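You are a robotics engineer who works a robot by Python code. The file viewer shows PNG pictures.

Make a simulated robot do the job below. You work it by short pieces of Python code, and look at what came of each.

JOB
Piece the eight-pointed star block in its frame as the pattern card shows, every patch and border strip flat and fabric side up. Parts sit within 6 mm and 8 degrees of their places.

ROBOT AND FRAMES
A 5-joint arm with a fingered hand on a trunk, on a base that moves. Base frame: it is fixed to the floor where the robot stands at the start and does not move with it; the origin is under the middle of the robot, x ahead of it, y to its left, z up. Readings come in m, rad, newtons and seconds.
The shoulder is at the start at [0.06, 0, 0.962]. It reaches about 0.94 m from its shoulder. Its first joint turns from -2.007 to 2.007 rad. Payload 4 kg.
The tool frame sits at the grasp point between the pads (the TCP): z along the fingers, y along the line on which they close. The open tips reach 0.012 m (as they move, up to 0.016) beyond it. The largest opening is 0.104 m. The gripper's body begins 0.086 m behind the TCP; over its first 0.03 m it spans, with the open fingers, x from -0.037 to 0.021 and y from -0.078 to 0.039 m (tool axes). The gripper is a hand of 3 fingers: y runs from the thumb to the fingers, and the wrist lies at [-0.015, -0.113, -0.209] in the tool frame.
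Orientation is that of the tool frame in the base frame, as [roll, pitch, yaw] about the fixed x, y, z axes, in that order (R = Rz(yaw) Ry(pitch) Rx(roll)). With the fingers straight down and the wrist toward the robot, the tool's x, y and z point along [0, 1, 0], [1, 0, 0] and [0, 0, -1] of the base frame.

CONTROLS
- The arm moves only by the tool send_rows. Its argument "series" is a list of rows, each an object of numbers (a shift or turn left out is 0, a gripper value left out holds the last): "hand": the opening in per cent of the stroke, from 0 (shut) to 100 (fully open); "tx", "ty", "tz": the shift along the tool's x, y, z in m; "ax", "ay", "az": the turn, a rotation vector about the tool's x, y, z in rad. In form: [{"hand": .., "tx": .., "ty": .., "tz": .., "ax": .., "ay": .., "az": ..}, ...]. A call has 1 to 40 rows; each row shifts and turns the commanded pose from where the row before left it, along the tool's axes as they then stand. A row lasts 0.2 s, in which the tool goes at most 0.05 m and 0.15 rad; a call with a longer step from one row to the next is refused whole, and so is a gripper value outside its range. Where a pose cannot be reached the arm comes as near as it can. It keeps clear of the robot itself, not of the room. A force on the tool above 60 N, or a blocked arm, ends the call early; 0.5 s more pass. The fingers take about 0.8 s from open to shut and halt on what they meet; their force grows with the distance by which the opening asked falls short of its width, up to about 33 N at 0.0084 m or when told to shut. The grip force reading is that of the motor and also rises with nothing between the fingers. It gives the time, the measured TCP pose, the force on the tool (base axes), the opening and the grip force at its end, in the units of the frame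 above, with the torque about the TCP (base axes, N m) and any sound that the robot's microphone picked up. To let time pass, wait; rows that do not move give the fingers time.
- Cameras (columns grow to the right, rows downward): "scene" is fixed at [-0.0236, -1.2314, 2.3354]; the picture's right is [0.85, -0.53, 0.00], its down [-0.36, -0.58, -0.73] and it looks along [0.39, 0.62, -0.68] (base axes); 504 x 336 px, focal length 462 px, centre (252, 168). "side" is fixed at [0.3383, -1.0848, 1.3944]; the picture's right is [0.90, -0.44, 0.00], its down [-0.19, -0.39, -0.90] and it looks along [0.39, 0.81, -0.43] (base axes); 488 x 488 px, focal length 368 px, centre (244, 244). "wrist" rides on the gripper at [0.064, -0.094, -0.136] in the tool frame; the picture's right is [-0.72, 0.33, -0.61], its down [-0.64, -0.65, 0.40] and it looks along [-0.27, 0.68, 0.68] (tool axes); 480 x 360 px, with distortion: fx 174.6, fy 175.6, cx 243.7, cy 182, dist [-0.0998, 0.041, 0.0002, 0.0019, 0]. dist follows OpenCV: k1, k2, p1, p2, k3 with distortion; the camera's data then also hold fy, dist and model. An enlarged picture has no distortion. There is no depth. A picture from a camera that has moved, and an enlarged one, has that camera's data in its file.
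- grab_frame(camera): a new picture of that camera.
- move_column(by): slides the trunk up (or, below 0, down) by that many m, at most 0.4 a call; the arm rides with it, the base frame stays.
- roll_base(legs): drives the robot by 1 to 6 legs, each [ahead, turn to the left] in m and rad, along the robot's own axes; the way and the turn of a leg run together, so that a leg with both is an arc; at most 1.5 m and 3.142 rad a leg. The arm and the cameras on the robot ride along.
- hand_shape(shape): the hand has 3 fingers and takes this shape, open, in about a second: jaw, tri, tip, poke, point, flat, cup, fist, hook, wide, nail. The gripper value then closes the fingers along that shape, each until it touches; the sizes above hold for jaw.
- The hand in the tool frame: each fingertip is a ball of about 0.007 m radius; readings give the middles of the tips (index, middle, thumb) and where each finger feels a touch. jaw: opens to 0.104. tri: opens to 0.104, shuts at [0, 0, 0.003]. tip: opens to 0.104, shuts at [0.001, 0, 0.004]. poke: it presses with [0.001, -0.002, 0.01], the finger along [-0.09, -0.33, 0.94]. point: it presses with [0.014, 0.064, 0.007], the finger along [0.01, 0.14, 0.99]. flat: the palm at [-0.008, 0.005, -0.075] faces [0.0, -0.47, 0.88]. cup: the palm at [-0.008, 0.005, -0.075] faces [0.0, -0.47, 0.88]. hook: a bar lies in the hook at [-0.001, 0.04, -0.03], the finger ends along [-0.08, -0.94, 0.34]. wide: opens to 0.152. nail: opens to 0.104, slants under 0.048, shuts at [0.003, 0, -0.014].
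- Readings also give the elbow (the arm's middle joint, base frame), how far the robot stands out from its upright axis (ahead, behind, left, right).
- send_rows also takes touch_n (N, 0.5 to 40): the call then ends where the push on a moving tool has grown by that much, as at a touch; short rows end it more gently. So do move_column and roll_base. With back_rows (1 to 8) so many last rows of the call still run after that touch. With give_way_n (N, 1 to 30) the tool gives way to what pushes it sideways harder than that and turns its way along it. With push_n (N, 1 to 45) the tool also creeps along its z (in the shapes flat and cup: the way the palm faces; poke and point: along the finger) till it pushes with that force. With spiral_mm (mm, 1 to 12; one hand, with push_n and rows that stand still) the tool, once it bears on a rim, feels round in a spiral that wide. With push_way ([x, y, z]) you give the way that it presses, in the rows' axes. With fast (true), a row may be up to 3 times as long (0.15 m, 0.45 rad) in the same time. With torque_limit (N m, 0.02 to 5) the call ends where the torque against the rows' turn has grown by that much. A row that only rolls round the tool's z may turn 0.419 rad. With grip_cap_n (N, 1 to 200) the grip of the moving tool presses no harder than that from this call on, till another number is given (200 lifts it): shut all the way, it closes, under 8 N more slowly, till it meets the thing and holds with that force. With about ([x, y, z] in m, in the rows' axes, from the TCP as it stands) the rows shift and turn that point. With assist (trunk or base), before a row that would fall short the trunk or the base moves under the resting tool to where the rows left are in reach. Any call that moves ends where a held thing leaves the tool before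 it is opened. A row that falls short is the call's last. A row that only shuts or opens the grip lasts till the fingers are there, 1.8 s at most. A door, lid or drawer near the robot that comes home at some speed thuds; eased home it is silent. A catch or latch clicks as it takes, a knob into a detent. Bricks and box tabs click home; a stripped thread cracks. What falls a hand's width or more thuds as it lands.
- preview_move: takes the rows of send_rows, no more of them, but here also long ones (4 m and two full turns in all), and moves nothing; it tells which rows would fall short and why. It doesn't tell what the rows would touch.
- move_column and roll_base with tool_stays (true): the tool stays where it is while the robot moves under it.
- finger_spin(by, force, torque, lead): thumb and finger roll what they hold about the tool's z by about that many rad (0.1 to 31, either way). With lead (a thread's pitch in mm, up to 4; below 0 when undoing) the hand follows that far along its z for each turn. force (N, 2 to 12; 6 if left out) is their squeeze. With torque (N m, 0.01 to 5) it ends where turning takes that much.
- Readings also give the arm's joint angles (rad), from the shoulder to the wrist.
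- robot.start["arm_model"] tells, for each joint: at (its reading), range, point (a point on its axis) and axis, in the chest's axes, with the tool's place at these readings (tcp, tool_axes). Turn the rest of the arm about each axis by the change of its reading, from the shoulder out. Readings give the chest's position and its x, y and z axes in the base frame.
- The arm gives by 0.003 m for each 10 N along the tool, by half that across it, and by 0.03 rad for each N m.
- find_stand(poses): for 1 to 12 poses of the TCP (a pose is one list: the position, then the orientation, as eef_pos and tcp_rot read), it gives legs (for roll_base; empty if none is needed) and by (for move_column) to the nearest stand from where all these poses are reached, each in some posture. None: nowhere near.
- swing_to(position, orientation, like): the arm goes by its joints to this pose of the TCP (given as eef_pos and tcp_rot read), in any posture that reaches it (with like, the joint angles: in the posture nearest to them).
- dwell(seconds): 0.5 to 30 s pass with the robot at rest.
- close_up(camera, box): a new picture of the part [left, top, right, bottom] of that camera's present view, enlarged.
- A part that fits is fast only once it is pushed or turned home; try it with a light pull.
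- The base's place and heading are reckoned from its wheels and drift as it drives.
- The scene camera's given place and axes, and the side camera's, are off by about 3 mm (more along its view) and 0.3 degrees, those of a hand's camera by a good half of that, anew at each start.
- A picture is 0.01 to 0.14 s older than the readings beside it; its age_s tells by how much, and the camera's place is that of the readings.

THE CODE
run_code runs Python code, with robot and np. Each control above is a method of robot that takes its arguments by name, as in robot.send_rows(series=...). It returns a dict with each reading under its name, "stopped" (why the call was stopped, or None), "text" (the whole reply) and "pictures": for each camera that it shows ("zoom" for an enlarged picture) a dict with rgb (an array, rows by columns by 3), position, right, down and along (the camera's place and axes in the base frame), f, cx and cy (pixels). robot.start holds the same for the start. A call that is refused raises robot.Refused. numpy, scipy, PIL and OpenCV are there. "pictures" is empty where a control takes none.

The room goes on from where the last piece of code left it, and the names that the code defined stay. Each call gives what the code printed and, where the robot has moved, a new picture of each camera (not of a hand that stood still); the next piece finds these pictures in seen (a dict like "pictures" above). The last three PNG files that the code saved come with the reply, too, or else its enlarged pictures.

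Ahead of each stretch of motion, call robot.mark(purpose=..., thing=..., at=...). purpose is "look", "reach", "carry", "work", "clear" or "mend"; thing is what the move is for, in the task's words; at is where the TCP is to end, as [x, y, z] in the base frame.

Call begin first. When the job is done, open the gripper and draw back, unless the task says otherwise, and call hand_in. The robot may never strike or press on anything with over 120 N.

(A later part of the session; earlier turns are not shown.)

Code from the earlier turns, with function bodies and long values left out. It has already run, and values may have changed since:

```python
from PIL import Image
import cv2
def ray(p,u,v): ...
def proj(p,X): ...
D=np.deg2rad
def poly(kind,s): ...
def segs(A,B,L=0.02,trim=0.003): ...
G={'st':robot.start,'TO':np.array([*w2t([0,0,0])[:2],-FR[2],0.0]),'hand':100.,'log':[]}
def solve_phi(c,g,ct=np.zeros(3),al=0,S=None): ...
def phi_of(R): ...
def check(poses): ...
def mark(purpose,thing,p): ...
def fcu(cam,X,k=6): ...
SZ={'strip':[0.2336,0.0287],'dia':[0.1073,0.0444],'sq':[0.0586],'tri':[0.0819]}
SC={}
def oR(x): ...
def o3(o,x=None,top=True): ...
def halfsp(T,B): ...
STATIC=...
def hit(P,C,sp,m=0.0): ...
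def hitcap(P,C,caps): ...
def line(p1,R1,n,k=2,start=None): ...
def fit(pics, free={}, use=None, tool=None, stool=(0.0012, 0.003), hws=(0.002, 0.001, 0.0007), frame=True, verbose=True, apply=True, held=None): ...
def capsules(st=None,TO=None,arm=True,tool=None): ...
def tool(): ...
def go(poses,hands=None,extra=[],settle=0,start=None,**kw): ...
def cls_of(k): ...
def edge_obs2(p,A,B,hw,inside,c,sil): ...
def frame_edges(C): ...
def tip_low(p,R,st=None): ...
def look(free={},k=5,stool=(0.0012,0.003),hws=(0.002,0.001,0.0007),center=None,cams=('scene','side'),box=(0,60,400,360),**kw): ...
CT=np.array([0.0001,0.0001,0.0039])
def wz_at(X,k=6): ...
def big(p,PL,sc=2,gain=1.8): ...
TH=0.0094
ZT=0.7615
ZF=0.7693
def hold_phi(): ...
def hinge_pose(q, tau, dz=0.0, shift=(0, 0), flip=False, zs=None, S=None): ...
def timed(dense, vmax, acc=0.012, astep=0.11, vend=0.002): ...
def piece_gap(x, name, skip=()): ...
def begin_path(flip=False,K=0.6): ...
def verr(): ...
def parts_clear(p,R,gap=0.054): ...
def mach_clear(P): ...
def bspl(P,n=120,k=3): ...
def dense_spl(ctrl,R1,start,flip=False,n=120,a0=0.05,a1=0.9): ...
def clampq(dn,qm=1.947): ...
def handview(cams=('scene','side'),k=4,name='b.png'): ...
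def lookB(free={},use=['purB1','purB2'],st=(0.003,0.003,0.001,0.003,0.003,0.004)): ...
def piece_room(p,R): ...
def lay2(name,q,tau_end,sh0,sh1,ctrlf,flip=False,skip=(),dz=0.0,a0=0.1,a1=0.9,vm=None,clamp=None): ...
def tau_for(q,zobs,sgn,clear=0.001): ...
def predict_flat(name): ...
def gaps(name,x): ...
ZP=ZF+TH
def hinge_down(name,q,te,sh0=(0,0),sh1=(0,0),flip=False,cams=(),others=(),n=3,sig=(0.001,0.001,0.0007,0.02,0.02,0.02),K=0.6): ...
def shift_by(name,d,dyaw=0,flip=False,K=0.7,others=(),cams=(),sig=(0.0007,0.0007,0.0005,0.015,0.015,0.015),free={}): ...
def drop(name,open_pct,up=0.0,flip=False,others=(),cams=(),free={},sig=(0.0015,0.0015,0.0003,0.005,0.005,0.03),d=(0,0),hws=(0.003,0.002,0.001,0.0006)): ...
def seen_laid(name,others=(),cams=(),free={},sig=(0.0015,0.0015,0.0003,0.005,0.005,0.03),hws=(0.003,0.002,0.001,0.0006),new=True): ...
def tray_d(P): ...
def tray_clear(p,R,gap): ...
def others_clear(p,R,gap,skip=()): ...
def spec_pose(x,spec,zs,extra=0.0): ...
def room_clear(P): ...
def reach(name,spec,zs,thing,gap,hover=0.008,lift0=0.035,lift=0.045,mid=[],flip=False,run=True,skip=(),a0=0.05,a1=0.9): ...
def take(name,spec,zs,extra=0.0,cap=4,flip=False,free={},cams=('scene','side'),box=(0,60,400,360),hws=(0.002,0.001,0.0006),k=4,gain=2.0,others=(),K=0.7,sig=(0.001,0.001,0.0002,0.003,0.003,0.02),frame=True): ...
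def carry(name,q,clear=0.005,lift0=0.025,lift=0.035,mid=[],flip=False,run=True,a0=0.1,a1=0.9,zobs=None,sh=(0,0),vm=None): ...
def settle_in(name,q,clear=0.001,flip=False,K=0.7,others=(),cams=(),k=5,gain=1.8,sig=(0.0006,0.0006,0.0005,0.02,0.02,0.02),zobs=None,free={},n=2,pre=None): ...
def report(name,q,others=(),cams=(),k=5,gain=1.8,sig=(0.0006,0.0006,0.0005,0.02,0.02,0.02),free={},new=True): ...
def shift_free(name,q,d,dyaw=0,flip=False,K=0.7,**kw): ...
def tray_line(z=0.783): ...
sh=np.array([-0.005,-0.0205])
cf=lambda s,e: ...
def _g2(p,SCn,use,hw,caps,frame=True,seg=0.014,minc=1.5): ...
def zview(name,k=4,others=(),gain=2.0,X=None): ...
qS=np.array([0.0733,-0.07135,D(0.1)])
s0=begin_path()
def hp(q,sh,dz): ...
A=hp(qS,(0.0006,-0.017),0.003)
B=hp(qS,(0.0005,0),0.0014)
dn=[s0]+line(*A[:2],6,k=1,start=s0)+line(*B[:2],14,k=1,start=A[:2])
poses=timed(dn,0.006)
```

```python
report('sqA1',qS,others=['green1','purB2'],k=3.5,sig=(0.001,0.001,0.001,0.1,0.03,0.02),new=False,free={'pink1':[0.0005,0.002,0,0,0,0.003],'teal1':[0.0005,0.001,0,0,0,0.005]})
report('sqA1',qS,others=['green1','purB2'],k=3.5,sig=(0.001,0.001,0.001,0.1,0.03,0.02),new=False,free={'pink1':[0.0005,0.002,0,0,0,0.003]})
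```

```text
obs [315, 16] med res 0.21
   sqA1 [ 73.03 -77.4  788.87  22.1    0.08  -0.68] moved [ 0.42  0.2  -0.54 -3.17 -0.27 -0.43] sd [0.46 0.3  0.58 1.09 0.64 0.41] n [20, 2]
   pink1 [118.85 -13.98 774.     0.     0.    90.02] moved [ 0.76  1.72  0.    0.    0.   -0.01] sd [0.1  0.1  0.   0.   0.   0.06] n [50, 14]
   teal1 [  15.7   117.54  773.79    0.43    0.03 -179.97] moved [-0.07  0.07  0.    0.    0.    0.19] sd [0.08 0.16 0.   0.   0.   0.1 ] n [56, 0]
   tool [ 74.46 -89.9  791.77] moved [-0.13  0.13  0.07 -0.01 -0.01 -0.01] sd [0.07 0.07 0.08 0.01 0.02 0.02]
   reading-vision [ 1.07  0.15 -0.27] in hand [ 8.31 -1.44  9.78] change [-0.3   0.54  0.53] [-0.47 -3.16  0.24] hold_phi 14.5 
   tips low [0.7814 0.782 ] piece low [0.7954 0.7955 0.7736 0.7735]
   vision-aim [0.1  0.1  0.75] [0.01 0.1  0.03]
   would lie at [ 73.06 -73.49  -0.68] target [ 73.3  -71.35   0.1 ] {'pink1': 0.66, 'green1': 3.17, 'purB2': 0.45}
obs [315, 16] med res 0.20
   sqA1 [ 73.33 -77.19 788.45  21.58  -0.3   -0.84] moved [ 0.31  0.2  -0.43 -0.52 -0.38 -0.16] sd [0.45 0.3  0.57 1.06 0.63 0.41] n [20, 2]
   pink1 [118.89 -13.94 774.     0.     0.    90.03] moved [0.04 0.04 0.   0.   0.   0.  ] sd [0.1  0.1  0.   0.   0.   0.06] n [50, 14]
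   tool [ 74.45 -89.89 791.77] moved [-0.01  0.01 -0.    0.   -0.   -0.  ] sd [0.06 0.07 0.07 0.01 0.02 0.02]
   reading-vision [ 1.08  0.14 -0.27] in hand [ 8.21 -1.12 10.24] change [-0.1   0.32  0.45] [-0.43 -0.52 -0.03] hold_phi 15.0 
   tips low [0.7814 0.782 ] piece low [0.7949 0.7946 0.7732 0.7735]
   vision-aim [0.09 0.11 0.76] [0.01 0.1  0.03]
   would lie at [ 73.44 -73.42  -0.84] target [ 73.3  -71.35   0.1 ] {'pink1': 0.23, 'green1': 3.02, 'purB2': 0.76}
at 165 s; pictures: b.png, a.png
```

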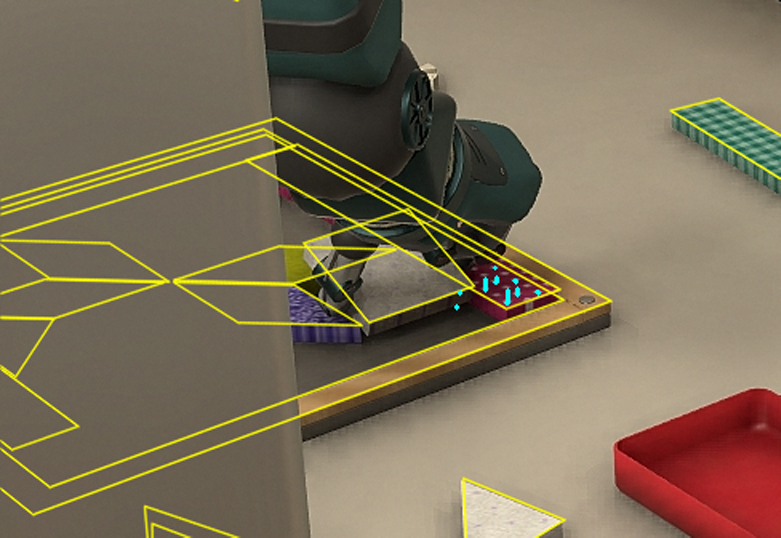

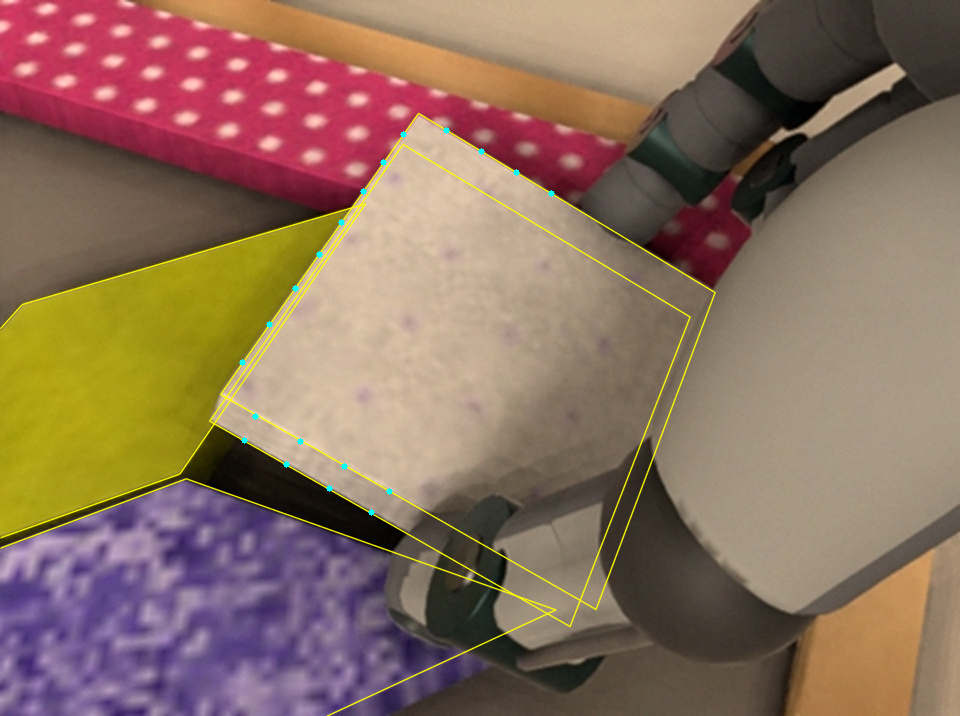

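```python
shift_free('sqA1',qS,[-0.0011,0.0005,-0.0003],K=0.8,others=['green1','purB2'],k=3.5,sig=(0.001,0.001,0.001,0.1,0.02,0.02),cams=('side',))
report('sqA1',qS,others=['green1','purB2'],k=3.5,sig=(0.0007,0.0007,0.0007,0.1,0.02,0.02),new=False)
```

```text
move [-1.29  0.43 -0.1 ]
t 165.4 stop None p [ 0.074  -0.0888  0.7906] gam -0.09 phi 36.55 al 0.21 F [0.1, 0.2, -0.1] gap 0.0557 grip 3.8
   tips [[0.0004, 0.0342, 0.0044], [-0.0089, -0.0031, -0.0544], [0.001, -0.036, 0.0031]] chest z 1.1614 {'touch': [[0.0001, 0.0288, 0.0032], None, [0.0006, -0.0295, 0.0043]]}
   err mm [ 0.69  0.61 -0.87] deg [-0.03  0.11 -0.05]
obs [313, 2] med res 0.23
   sqA1 [ 72.39 -76.41 788.97  25.9   -0.95  -0.51] moved [ 0.45  0.46  0.52  4.29 -0.67  0.24] sd [0.41 0.27 0.52 1.1  0.57 0.39] n [21, 2]
   tool [ 73.08 -89.56 791.77] moved [ 0.   -0.01  0.    0.    0.    0.  ] sd [0.06 0.06 0.07 0.01 0.02 0.02]
   reading-vision [ 0.96  0.78 -1.17] in hand [ 8.89 -0.67 10.1 ] change [ 0.68  0.45 -0.14] [-0.49  4.28 -0.53] hold_phi 10.7 
   tips low [0.7814 0.7821] piece low [0.7979 0.797  0.7715 0.7725]
   vision-aim [-0.27 -0.17  0.3 ] [0.02 0.02 0.09]
   would lie at [ 72.62 -71.43  -0.51] target [ 73.3  -71.35   0.1 ] {'pink1': 1.22, 'green1': 1.19, 'purB2': 0.07}
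obs [313, 2] med res 0.24
   sqA1 [ 72.43 -76.36 788.92  26.04  -1.07  -0.47] moved [ 0.05  0.04 -0.04  0.14 -0.12  0.05] sd [0.34 0.23 0.43 1.06 0.51 0.38] n [21, 2]
   tool [ 73.08 -89.57 791.77] moved [ 0.01 -0.01  0.01 -0.    0.    0.  ] sd [0.06 0.06 0.07 0.01 0.02 0.02]
   reading-vision [ 0.96  0.78 -1.17] in hand [ 8.9  -0.63 10.16] change [0.01 0.04 0.07] [-0.08  0.14 -0.08] hold_phi 10.6 
   tips low [0.7814 0.7821] piece low [0.798  0.797  0.7714 0.7724]
   vision-aim [-0.27 -0.17  0.3 ] [0.02 0.02 0.09]
   would lie at [ 72.69 -71.22  -0.47] target [ 73.3  -71.35   0.1 ] {'pink1': 1.17, 'green1': 1.01, 'purB2': 0.16}
at 165 s; pictures: scene, wrist, side, b.png, a.png
```

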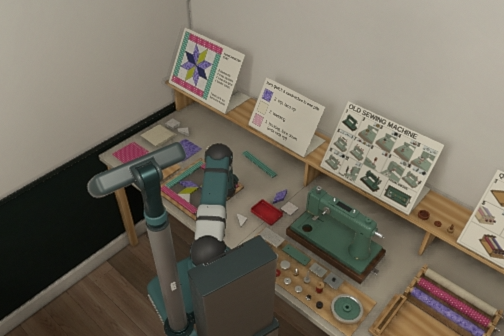

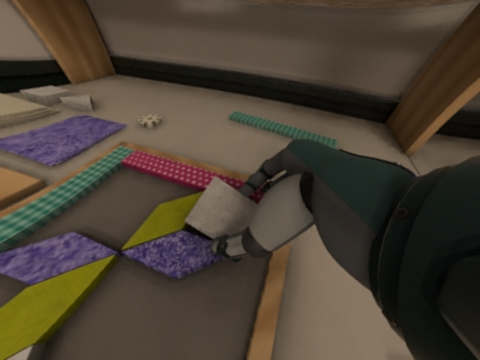

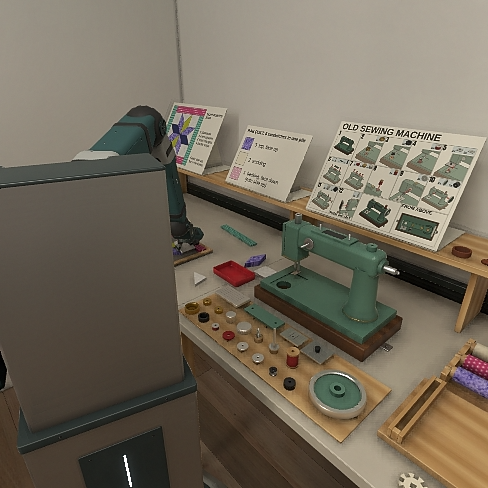

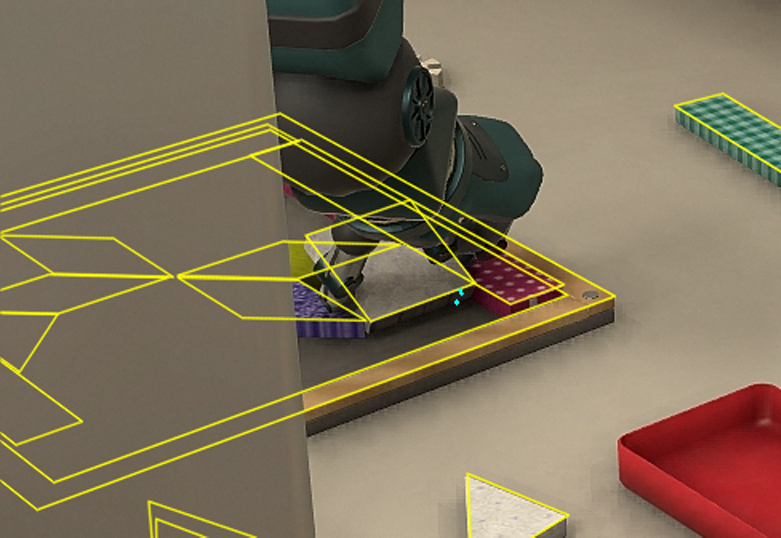

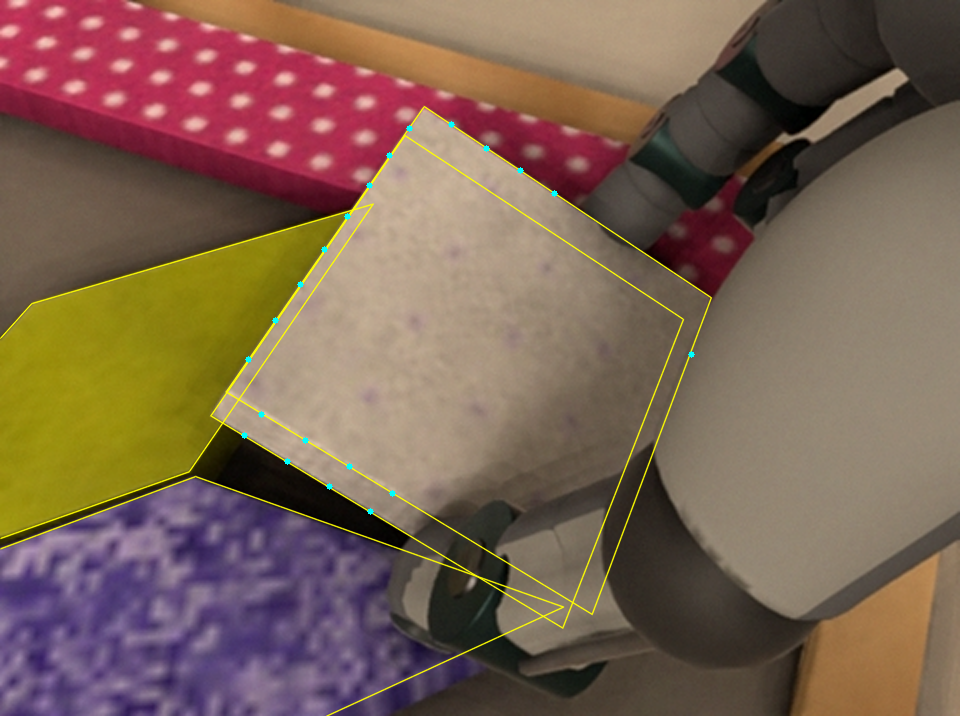

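```python
drop('sqA1',63,others=['green1','purB2'],cams=('side',),sig=(0.0015,0.002,0.001,0.03,0.02,0.03));zview('sqA1',gain=1.8,others=['green1','purB2'],k=3.5)
```

```text
t 166.7 stop None p [ 0.0739 -0.0888  0.7906] gam -0.09 phi 36.55 al 0.21 F [0.3, -0.4, -0.3] gap 0.0694 grip 0.1
   tips [[0.0, 0.0404, 0.0041], [-0.009, -0.0041, -0.0481], [0.0003, -0.0404, 0.0026]] chest z 1.1614 {}
obs [332, 4] med res 0.27
   sqA1 [ 72.41 -70.16 773.78  -0.22  -0.06  -0.34] moved [-0.27  1.07 -0.22 -0.22 -0.06  0.12] sd [0.44 0.44 0.69 0.73 0.61 0.49] n [21, 4]
   tool [ 73.01 -89.48 791.83] moved [-0. -0.  0.  0. -0.  0.] sd [0.05 0.05 0.07 0.01 0.02 0.01]
   gaps {'pink1': 1.51, 'green1': -0.1, 'purB2': -0.05}
at 167 s; pictures: scene, wrist, side, b.png, a.png
```

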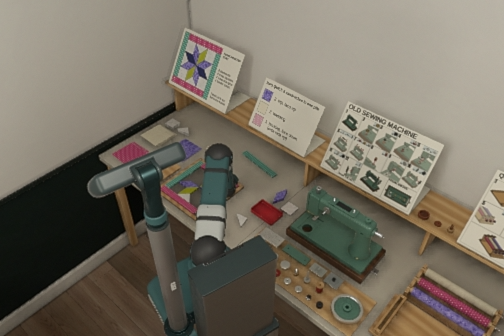

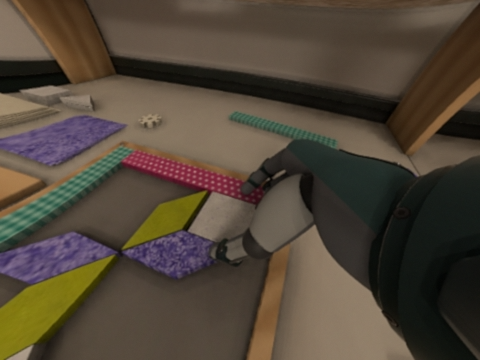

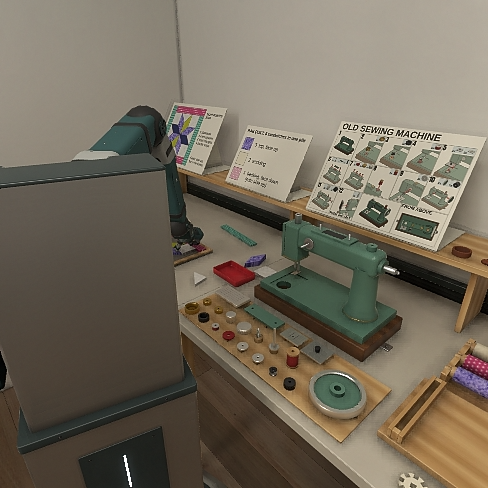

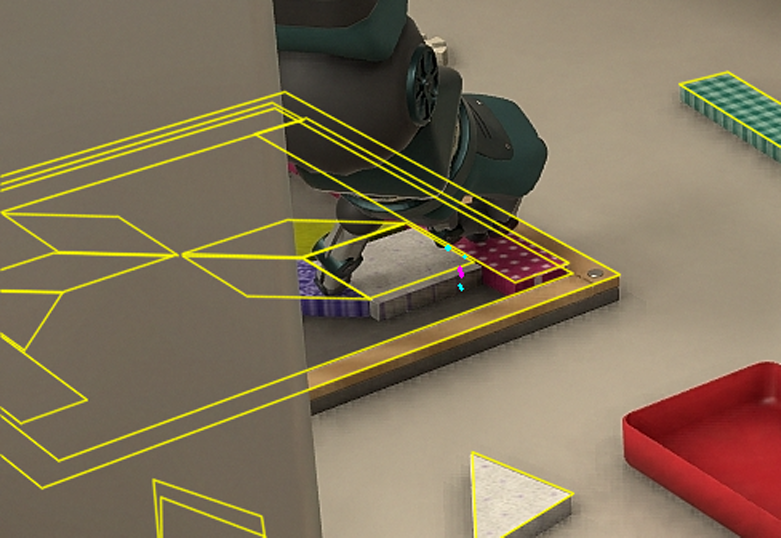

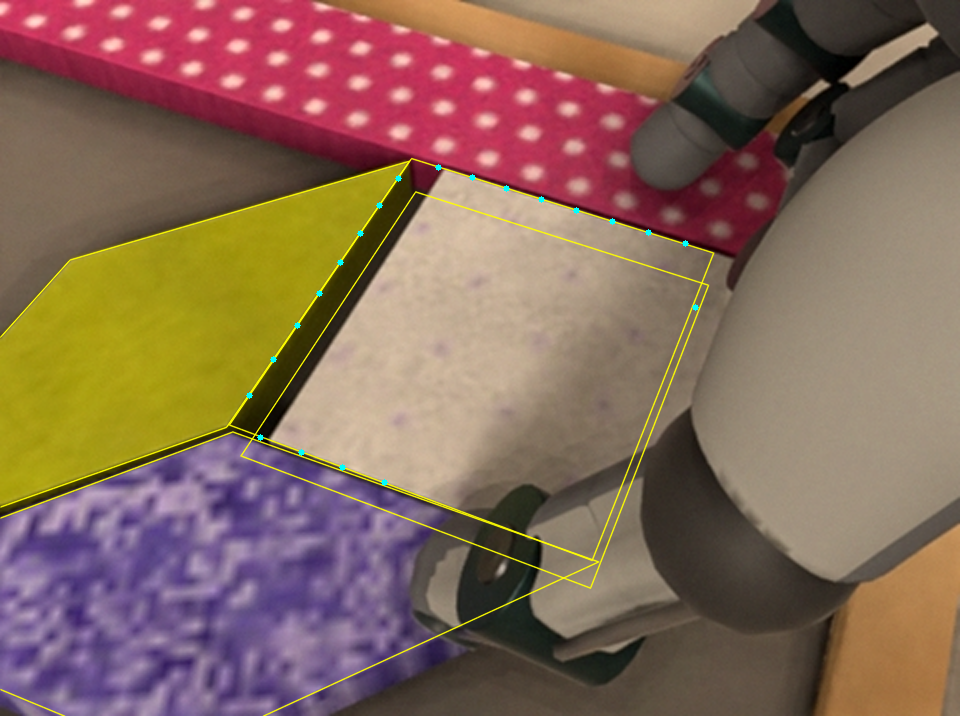

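```python
SC['sqA1']['x'][:]=[0.0728,-0.0765,ZF+TH/2,0,0,0]
seen_laid('sqA1',sig=(0.001,0.002,0,0,0,0.02),hws=(0.0015,0.001,0.0006),new=False);zview('sqA1',gain=1.8,others=['green1','purB2'],k=3.5)
```

```text
obs [332, 4] med res 0.27
   sqA1 [ 72.26 -76.99 774.     0.     0.    -0.2 ] moved [-0.54 -0.49  0.    0.    0.   -0.2 ] sd [0.13 0.12 0.   0.   0.   0.3 ] n [18, 4]
   tool [ 73.   -89.48 791.83] moved [-0.01 -0.    0.   -0.   -0.   -0.  ] sd [0.05 0.05 0.07 0.01 0.02 0.01]
   gaps {'pink1': 1.73, 'purB2': -0.11}
at 167 s; pictures: b.png, a.png
```

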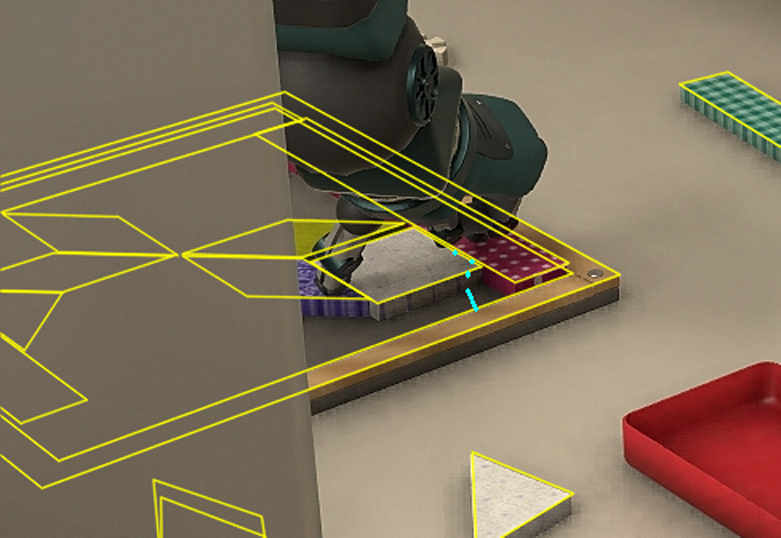

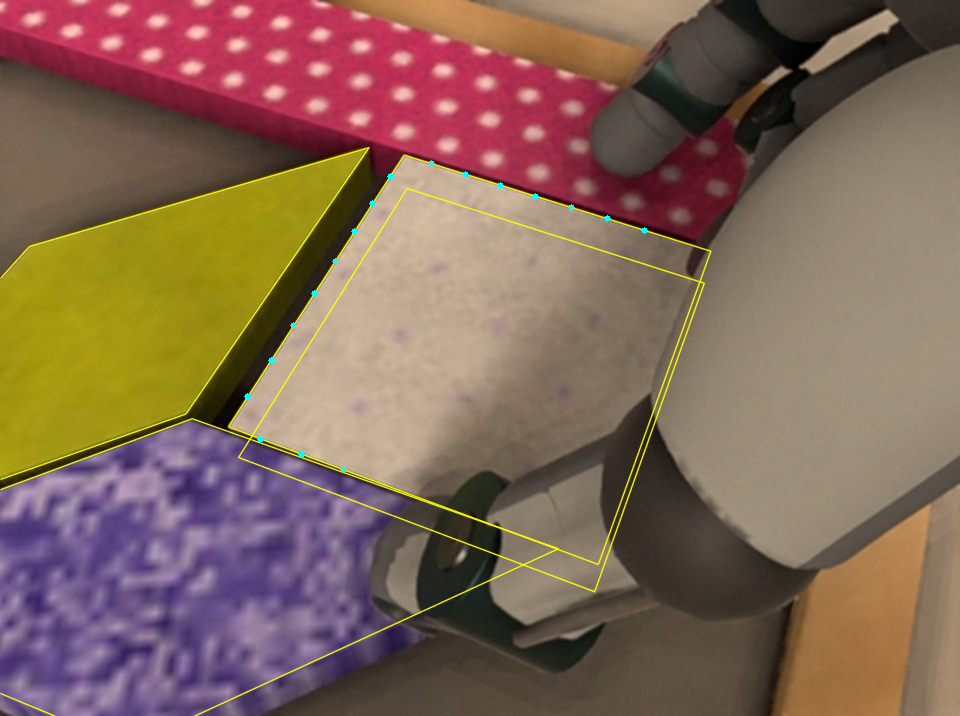

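```python
def cpose(c,g): return solve_phi(np.array(c),g,CT,0)[:2]
s0=begin_path();c0=s0[0]+s0[1]@CT;g=0.0;uc=0.0728
way=bspl([c0,c0+[0,-0.002,0.005],[uc,-0.112,ZP+0.016],[uc,-0.119,ZP+0.012],[uc,-0.119,ZF+0.0103]],40)
dn=[s0]+[cpose(c,g) for c in way[1:]];P1=timed(dn,0.011)
P2=line(*cpose([uc,-0.1085,ZF+0.0103],g),3,k=1,start=P1[-1]);check(P1+P2);print(len(P1),[others_clear(*x,0.022)[0] for x in P1])
mark('mend','white square patch',P2[-1][0]);hands=[21]+[None]*(len(P1+P2)-1)
go(P1+P2,hands,settle=1)
SC['sqA1']['x'][1]=-0.0722
seen_laid('sqA1',sig=(0.001,0.002,0,0,0,0.02),hws=(0.0012,0.001,0.0006),cams=('side',));verr();zview('sqA1',gain=1.8,others=['green1','purB2'],k=3.5)
```

```text
n 8 bad [] q_end [ 0.6514  1.1344  1.683  -0.5281  0.8513] wrist dist 0.511 0.521
5 [0.0053, 0.0063, 0.0049, -0.0005, -0.0005]
t 168.8 stop None p [ 0.0727 -0.1109  0.7821] gam 0.25 phi 34.09 al -0.03 F [0.8, 0.5, -0.9] gap 0.0211 grip 0.1
   tips [[0.0003, 0.0182, 0.0039], [-0.0088, -0.0043, -0.0473], [-0.0001, -0.0194, 0.0028]] chest z 1.1614 {}
   err mm [-0.03 -0.12 -0.66] deg [-0.4  -0.03  0.25]
obs [330, 0] med res 0.28
   sqA1 [ 72.4  -71.27 774.     0.     0.    -0.02] moved [0.14 0.93 0.   0.   0.   0.18] sd [0.12 0.11 0.   0.   0.   0.27] n [29, 0]
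   tool [  72.89 -110.39  782.83] moved [-0.01  0.   -0.01  0.   -0.   -0.  ] sd [0.06 0.06 0.07 0.01 0.02 0.02]
   gaps {'pink1': 1.69, 'green1': 0.87, 'purB2': 0.1}
   vision-aim [0.19 0.4  0.07] [-0.13 -0.01  0.27]
at 169 s; pictures: scene, wrist, side, b.png, a.png
```

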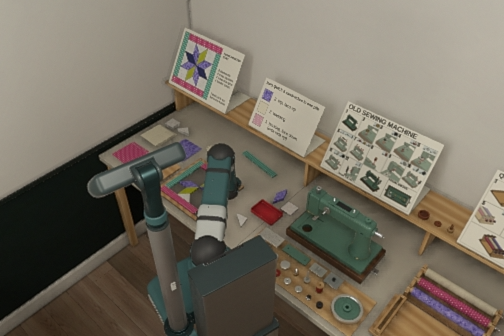

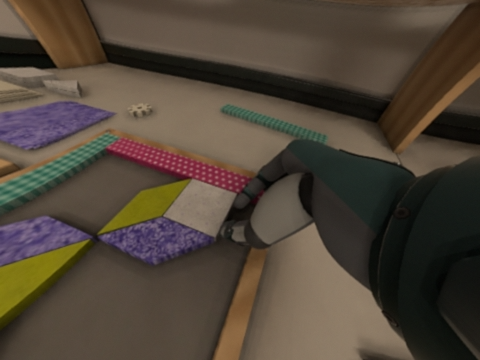

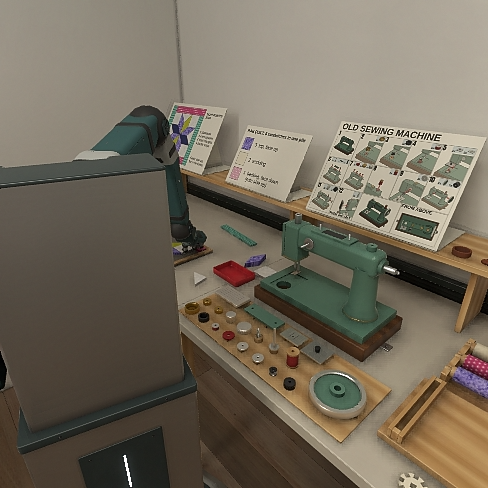

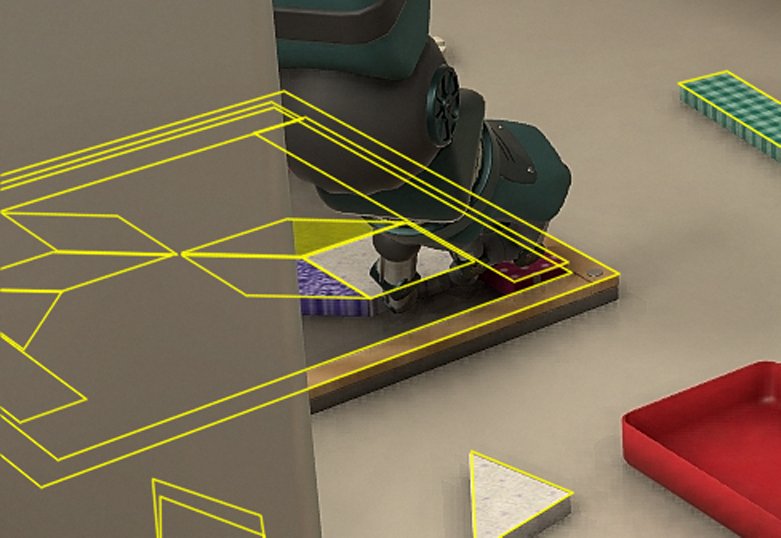

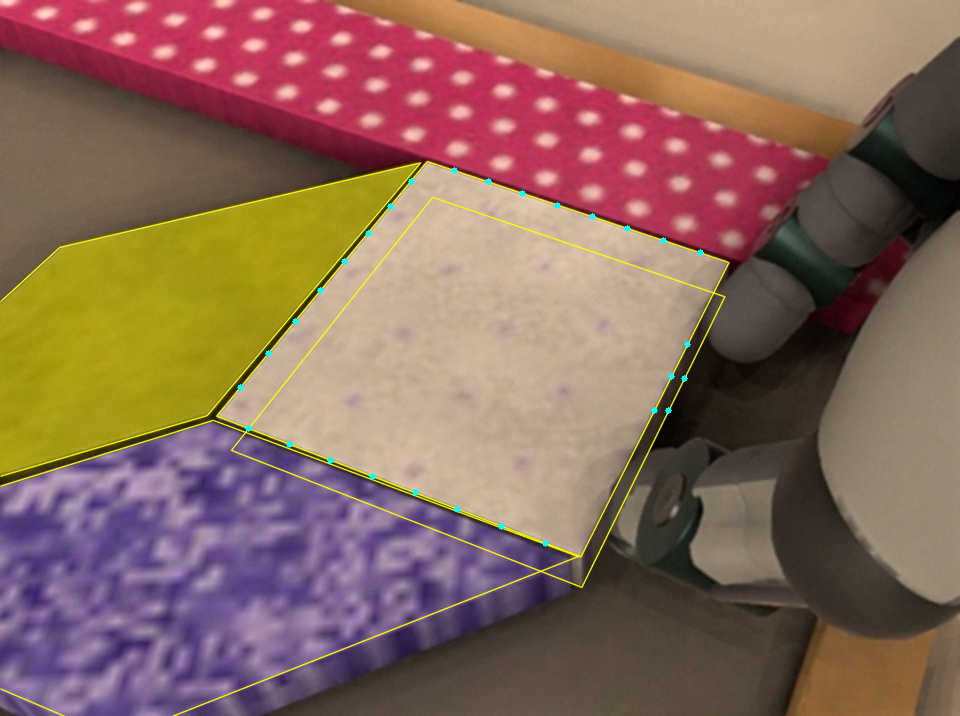

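```python
G['fine']=('sqA2',)
t=[fcu(cm,SC['sqA2']['x'][:3],6) for cm in('scene','side')]
_caps=capsules;capsules=lambda *a,**k:[(np.zeros(3),np.zeros(3)+0.001,0.001)]
try: fit(t,free={'sqA2':[0.002,0.002,0,0,0,0.03]})
finally: capsules=_caps
SQ2=(np.array([0.001,-0.016]),0.0)
p,R,ph=spec_pose(SC['sqA2']['x'],SQ2,ZT);print(np.rad2deg(ph),parts_clear(p,R,0.067),tray_clear(p,R,0.067))
s=tool()[0]
reach('sqA2',SQ2,ZT,'white square patch',0.067,hover=0.012,lift=0.05,lift0=0.04)
look({'sqA2':[0.001,0.001,0,0,0,0.02]},center=SC['sqA2']['x'][:3]);verr();zview('sqA2',gain=1.5,k=3.5)
```

```text
obs [19, 14] med res 0.36
   sqA2 [ 185.47 -397.37  766.2     0.      0.     -1.61] moved [-0.73 -0.27  0.    0.    0.    0.09] sd [0.14 0.12 0.   0.   0.   0.36] n [19, 14]
7.600584803675563 [0.0479 0.0477 0.0209 0.008  0.1094 0.0733] 0.003696077829829227
n 14 bad [] q_end [ 1.1501  1.0505  1.6626 -0.229   0.2181] wrist dist 0.488 0.523
clear [0.0509 0.0489 0.0209 0.008  0.1209 0.0733] tray 0.0050 pieces (0.0049, 'sqA1')
t 172.0 stop None p [ 0.1891 -0.4136  0.7836] gam -1.50 phi 7.56 al 0.03 F [0.1, 0.5, 0.3] gap 0.0693 grip 0.1
   tips [[-0.0008, 0.041, 0.0038], [-0.0088, -0.0043, -0.0473], [-0.0002, -0.0408, 0.003]] chest z 1.1615 {}
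   err mm [ 3.21  0.45 -1.55] deg [-0.04  0.03  0.1 ]
obs [48, 0, 8] med res 0.16
   sqA2 [ 185.45 -397.    766.2     0.      0.     -1.81] moved [-0.02  0.37  0.    0.    0.   -0.2 ] sd [0.19 0.17 0.   0.   0.   0.3 ] n [20, 0, 8]
   tool [ 186.84 -413.7   784.33] moved [-2.27 -0.14  0.73  0.09 -0.06 -0.06] sd [0.29 0.12 0.33 0.1  0.14 0.07]
   vision-aim [ 0.94  0.31 -0.83] [ 0.05 -0.02  0.04]
at 172 s; pictures: scene, wrist, side, b.png, a.png
```

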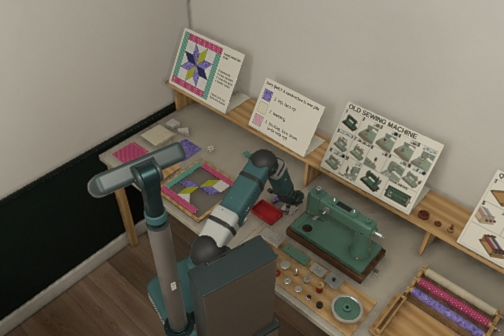

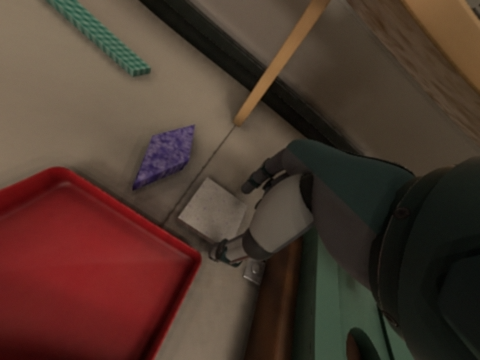

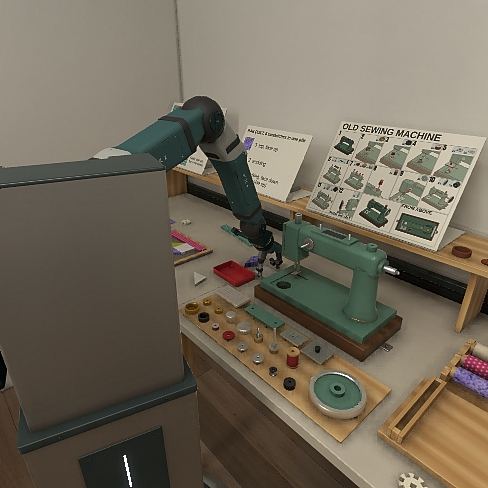

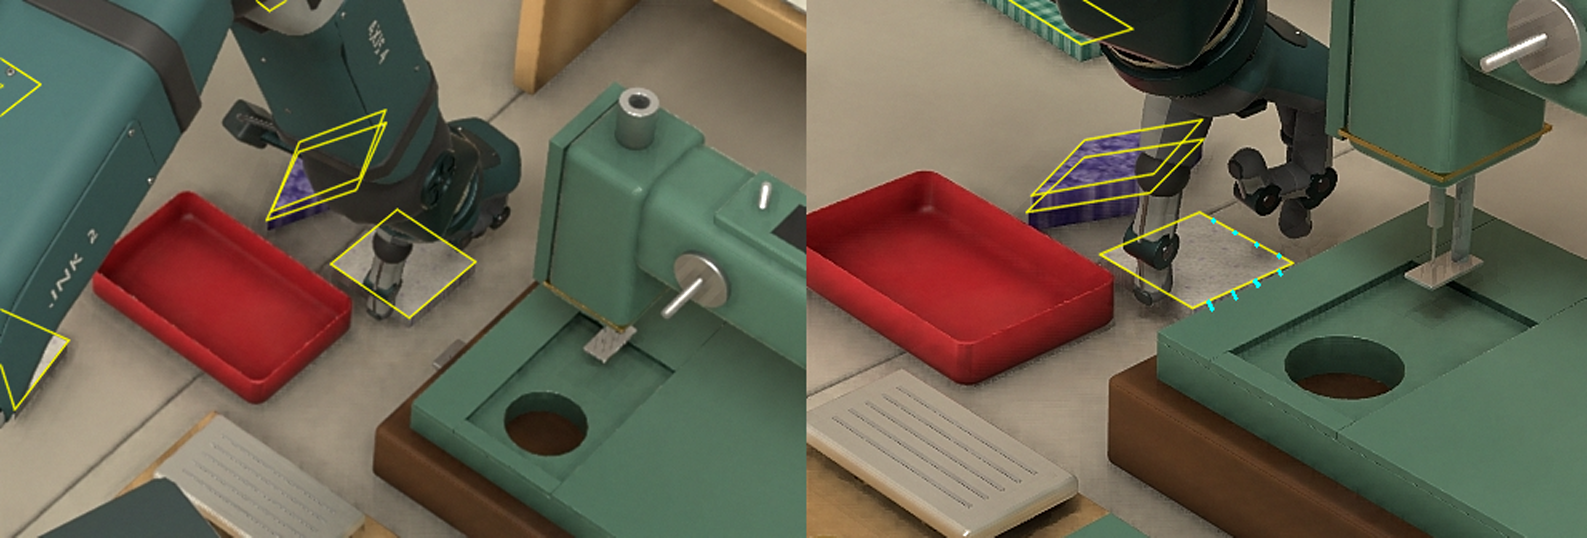

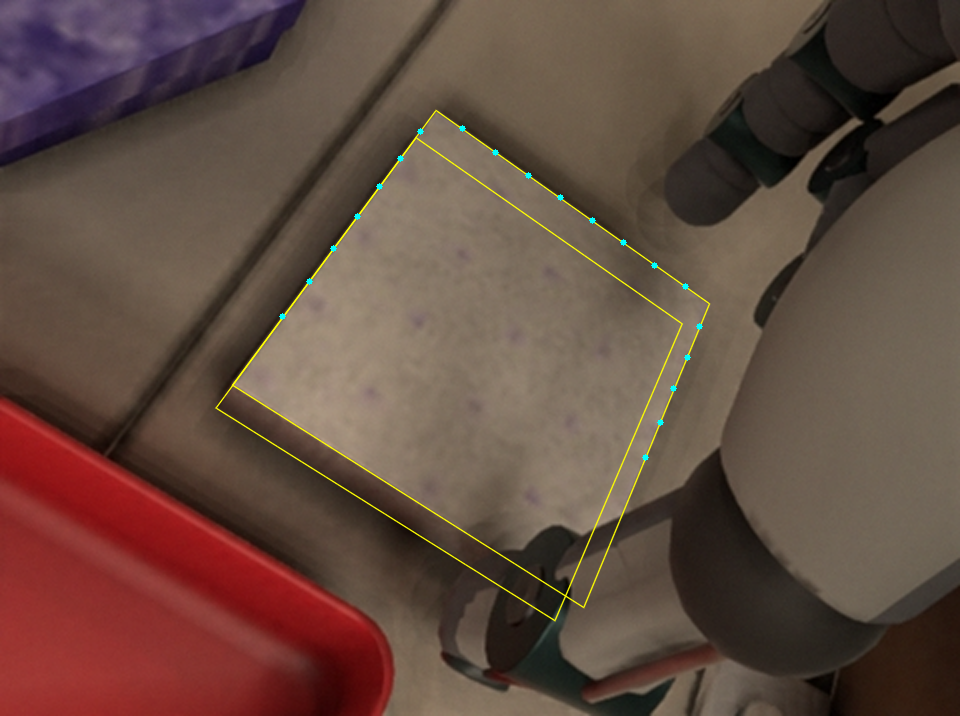

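```python
take('sqA2',SQ2,ZT,extra=0.0,gain=1.5,k=3.5,K=0.7)
```

```text
t 173.8 stop None p [ 0.1869 -0.4137  0.772 ] gam -1.50 phi 7.56 al 0.03 F [-0.6, -0.3, -0.4] gap 0.0563 grip 4.3
   tips [[-0.0003, 0.0345, 0.0034], [-0.0072, -0.004, -0.0494], [0.0006, -0.0372, 0.0033]] chest z 1.1614 {'touch': [[-0.0005, 0.0278, 0.0041], None, [0.0004, -0.0306, 0.0038]]}
   err mm [ 1.05 -0.07 -1.15] deg [-0.21  0.04  0.31]
obs [39, 0, 6] med res 0.15
   sqA2 [ 185.08 -397.15  766.06    0.04    0.     -1.58] moved [ 0.27 -0.16 -0.14  0.04  0.    0.23] sd [0.28 0.16 0.17 0.16 0.17 0.36] n [15, 0, 6]
   tool [ 186.13 -413.43  772.72] moved [-0.17 -0.07  0.12  0.03  0.01  0.02] sd [0.27 0.12 0.27 0.1  0.11 0.09]
   vision-aim [ 0.3   0.22 -0.43] [-0.14  0.04  0.42]
   in hand [15.22 -1.43  8.76] hold_phi 7.6 tips above its bottom [0.8 0.2] pinch in piece [  1.6 -15.6   2.8] 0.2
at 174 s; pictures: scene, wrist, side, b.png, a.png
```

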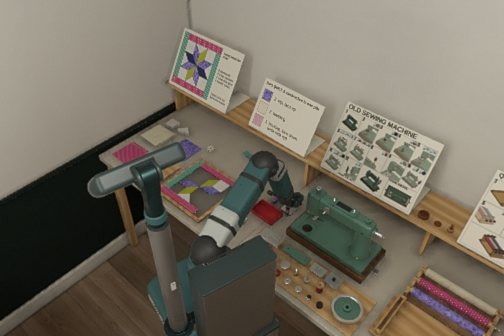

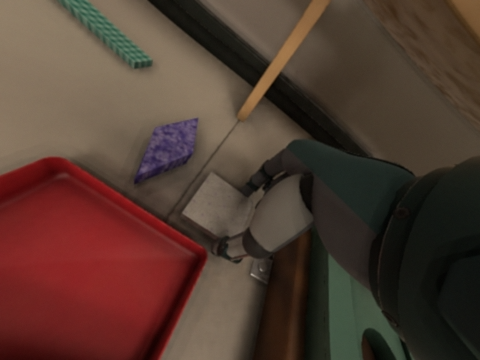

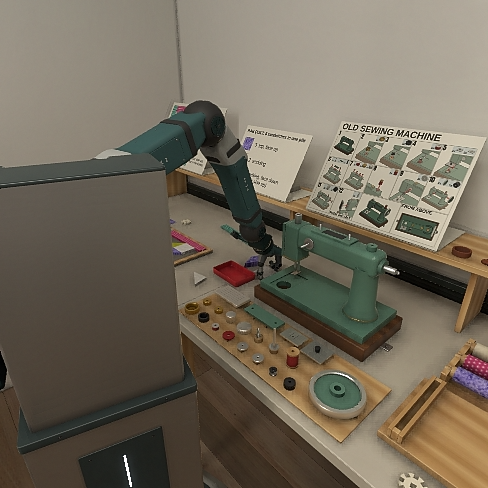

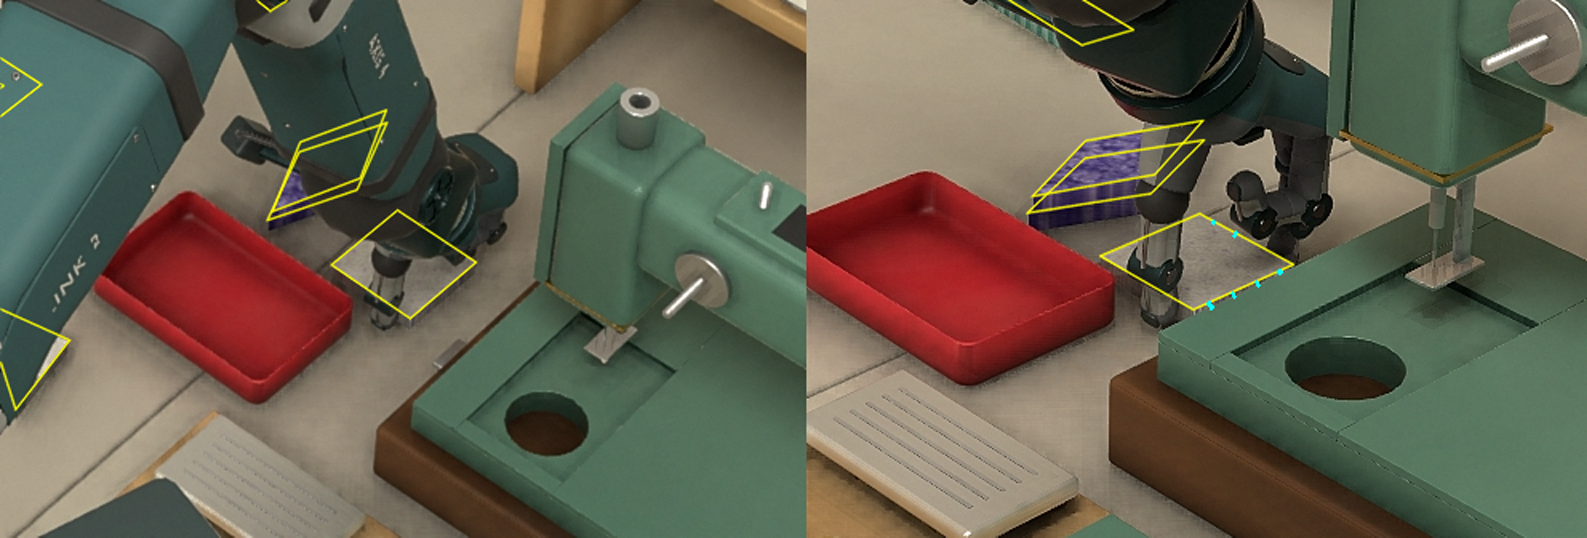

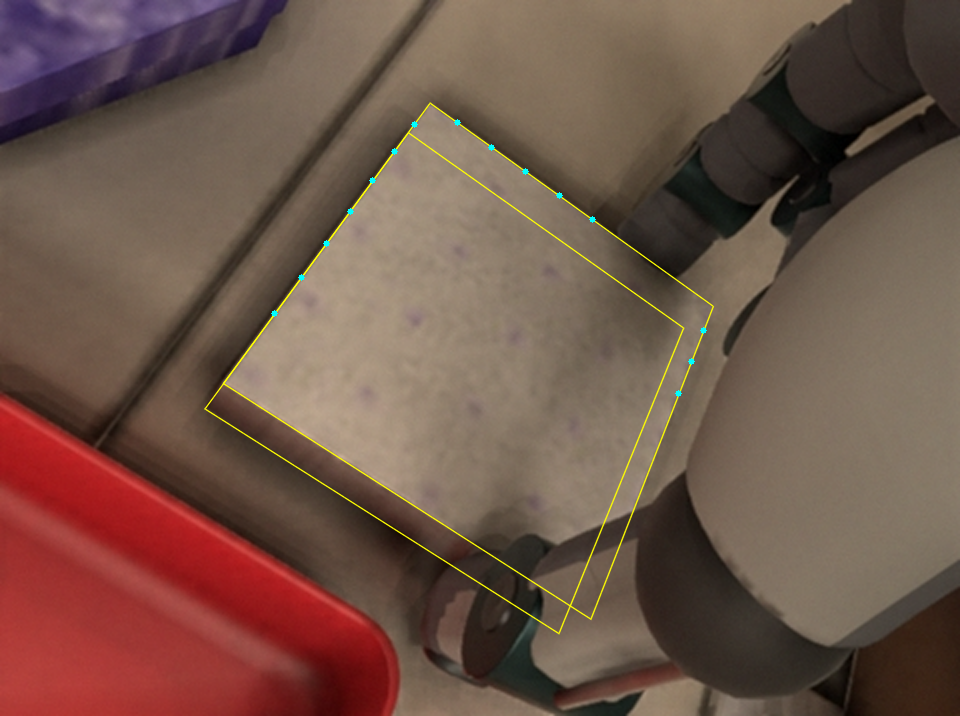

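```python
qS=np.array([-0.0714,0.0722,D(90)]);print(gaps('sqA2',np.r_[qS[:2],ZF+TH/2,0,0,qS[2]]))
sh=np.array([0.006,0.0])
cf=lambda s,e:[s+[0.001,0.0,0.025],s+[-0.015,0.04,0.06],e+[0.03,-0.07,0.04],e+[0,0,0.02]]
poses=lay2('sqA2',qS,D(45),sh,sh,cf,dz=0.0145)
print(min(tray_clear(*x,0.056) for x in poses),min(others_clear(*x,0.056,('sqA2',)) for x in poses))
mark('carry',G['thing'],hinge_pose(qS,D(-13))[0]);go(poses,settle=1)
report('sqA2',qS,others=['green2','purB1'],k=3.5,sig=(0.001,0.001,0.001,0.03,0.05,0.02),cams=('scene',),free={k:[0.0005,0.0005,0,0,0,0.006] for k in('green2','purB1','teal1','triA1')})
```

```text
{'teal1': 0.48, 'pink2': 2.0, 'green2': 0.66, 'triA1': 2.06, 'purB1': 1.02}
tilt -32.9 gap on the way (np.float64(0.0047717897012186095), 'green2') on the arc (np.float64(0.0050464569011355875), 'green2') room 0.0497
n 20 bad [] q_end [ 0.2454  1.112   1.4022 -0.1409 -0.6765] wrist dist 0.49 0.579
clear [0.0482 0.0481 0.0212 0.0083 0.1093 0.0737] tips end [0.8081 0.8069]
0.005700443118311107 (0.0263, 'purA1')
t 178.2 stop None p [-0.0626  0.0738  0.8192] gam 90.06 phi -25.73 al -0.24 F [-0.1, -0.5, 0.5] gap 0.054 grip 3.8
   tips [[-0.0001, 0.0329, 0.0048], [-0.0072, -0.003, -0.0552], [0.002, -0.036, 0.0025]] chest z 1.1615 {'touch': [[0.0, 0.0274, 0.0042], None, [0.0014, -0.0296, 0.003]]}
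   err mm [0.03 0.16 1.19] deg [ 0.24  0.06 -0.11]
obs [194, 0] med res 0.24
   sqA2 [-74.77  72.13 805.41 -34.09  -0.52  89.48] moved [-0.64  0.36 -0.06 -0.96 -0.18 -0.47] sd [0.36 0.39 0.47 0.77 0.58 0.3 ] n [26, 0]
   green2 [-52.24  22.07 774.     0.     0.   -22.04] moved [-0.24  0.17  0.    0.    0.    0.31] sd [0.23 0.09 0.   0.   0.   0.15] n [15, 0]
   purB1 [-20.8   49.93 773.98  -0.     0.   112.43] moved [-0.05 -0.19  0.    0.    0.   -0.01] sd [0.24 0.47 0.   0.   0.   0.31] n [8, 0]
   teal1 [  15.87  117.72  773.79    0.43    0.03 -180.14] moved [ 0.17  0.18  0.    0.    0.   -0.18] sd [0.24 0.41 0.   0.   0.   0.24] n [4, 0]
   triA1 [-87.98   0.98 773.95  -0.08  -0.1    0.63] moved [-0.1   0.22  0.    0.    0.    0.04] sd [0.11 0.13 0.   0.   0.   0.2 ] n [14, 0]
   tool [-64.19  73.2  819.96] moved [-0.02  0.02  0.02  0.01 -0.   -0.  ] sd [0.06 0.05 0.09 0.04 0.03 0.02]
   reading-vision [ 1.56  0.6  -0.76] in hand [15.82 -1.09  8.56] change [ 0.59  0.34 -0.2 ] [ 0.04 -0.95  0.44] hold_phi 8.5 
   tips low [0.8088 0.8088] piece low [0.7854 0.7849 0.8176 0.8181]
   vision-aim [-1.53 -0.44  1.96] [0.19 0.24 0.  ]
   would lie at [-67.13  72.17  89.48] target [-71.4   72.2   90.01] {'teal1': 0.77, 'green2': 0.21, 'triA1': 4.98, 'purB1': -3.5}
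at 178 s; pictures: scene, wrist, side, b.png, a.png
```

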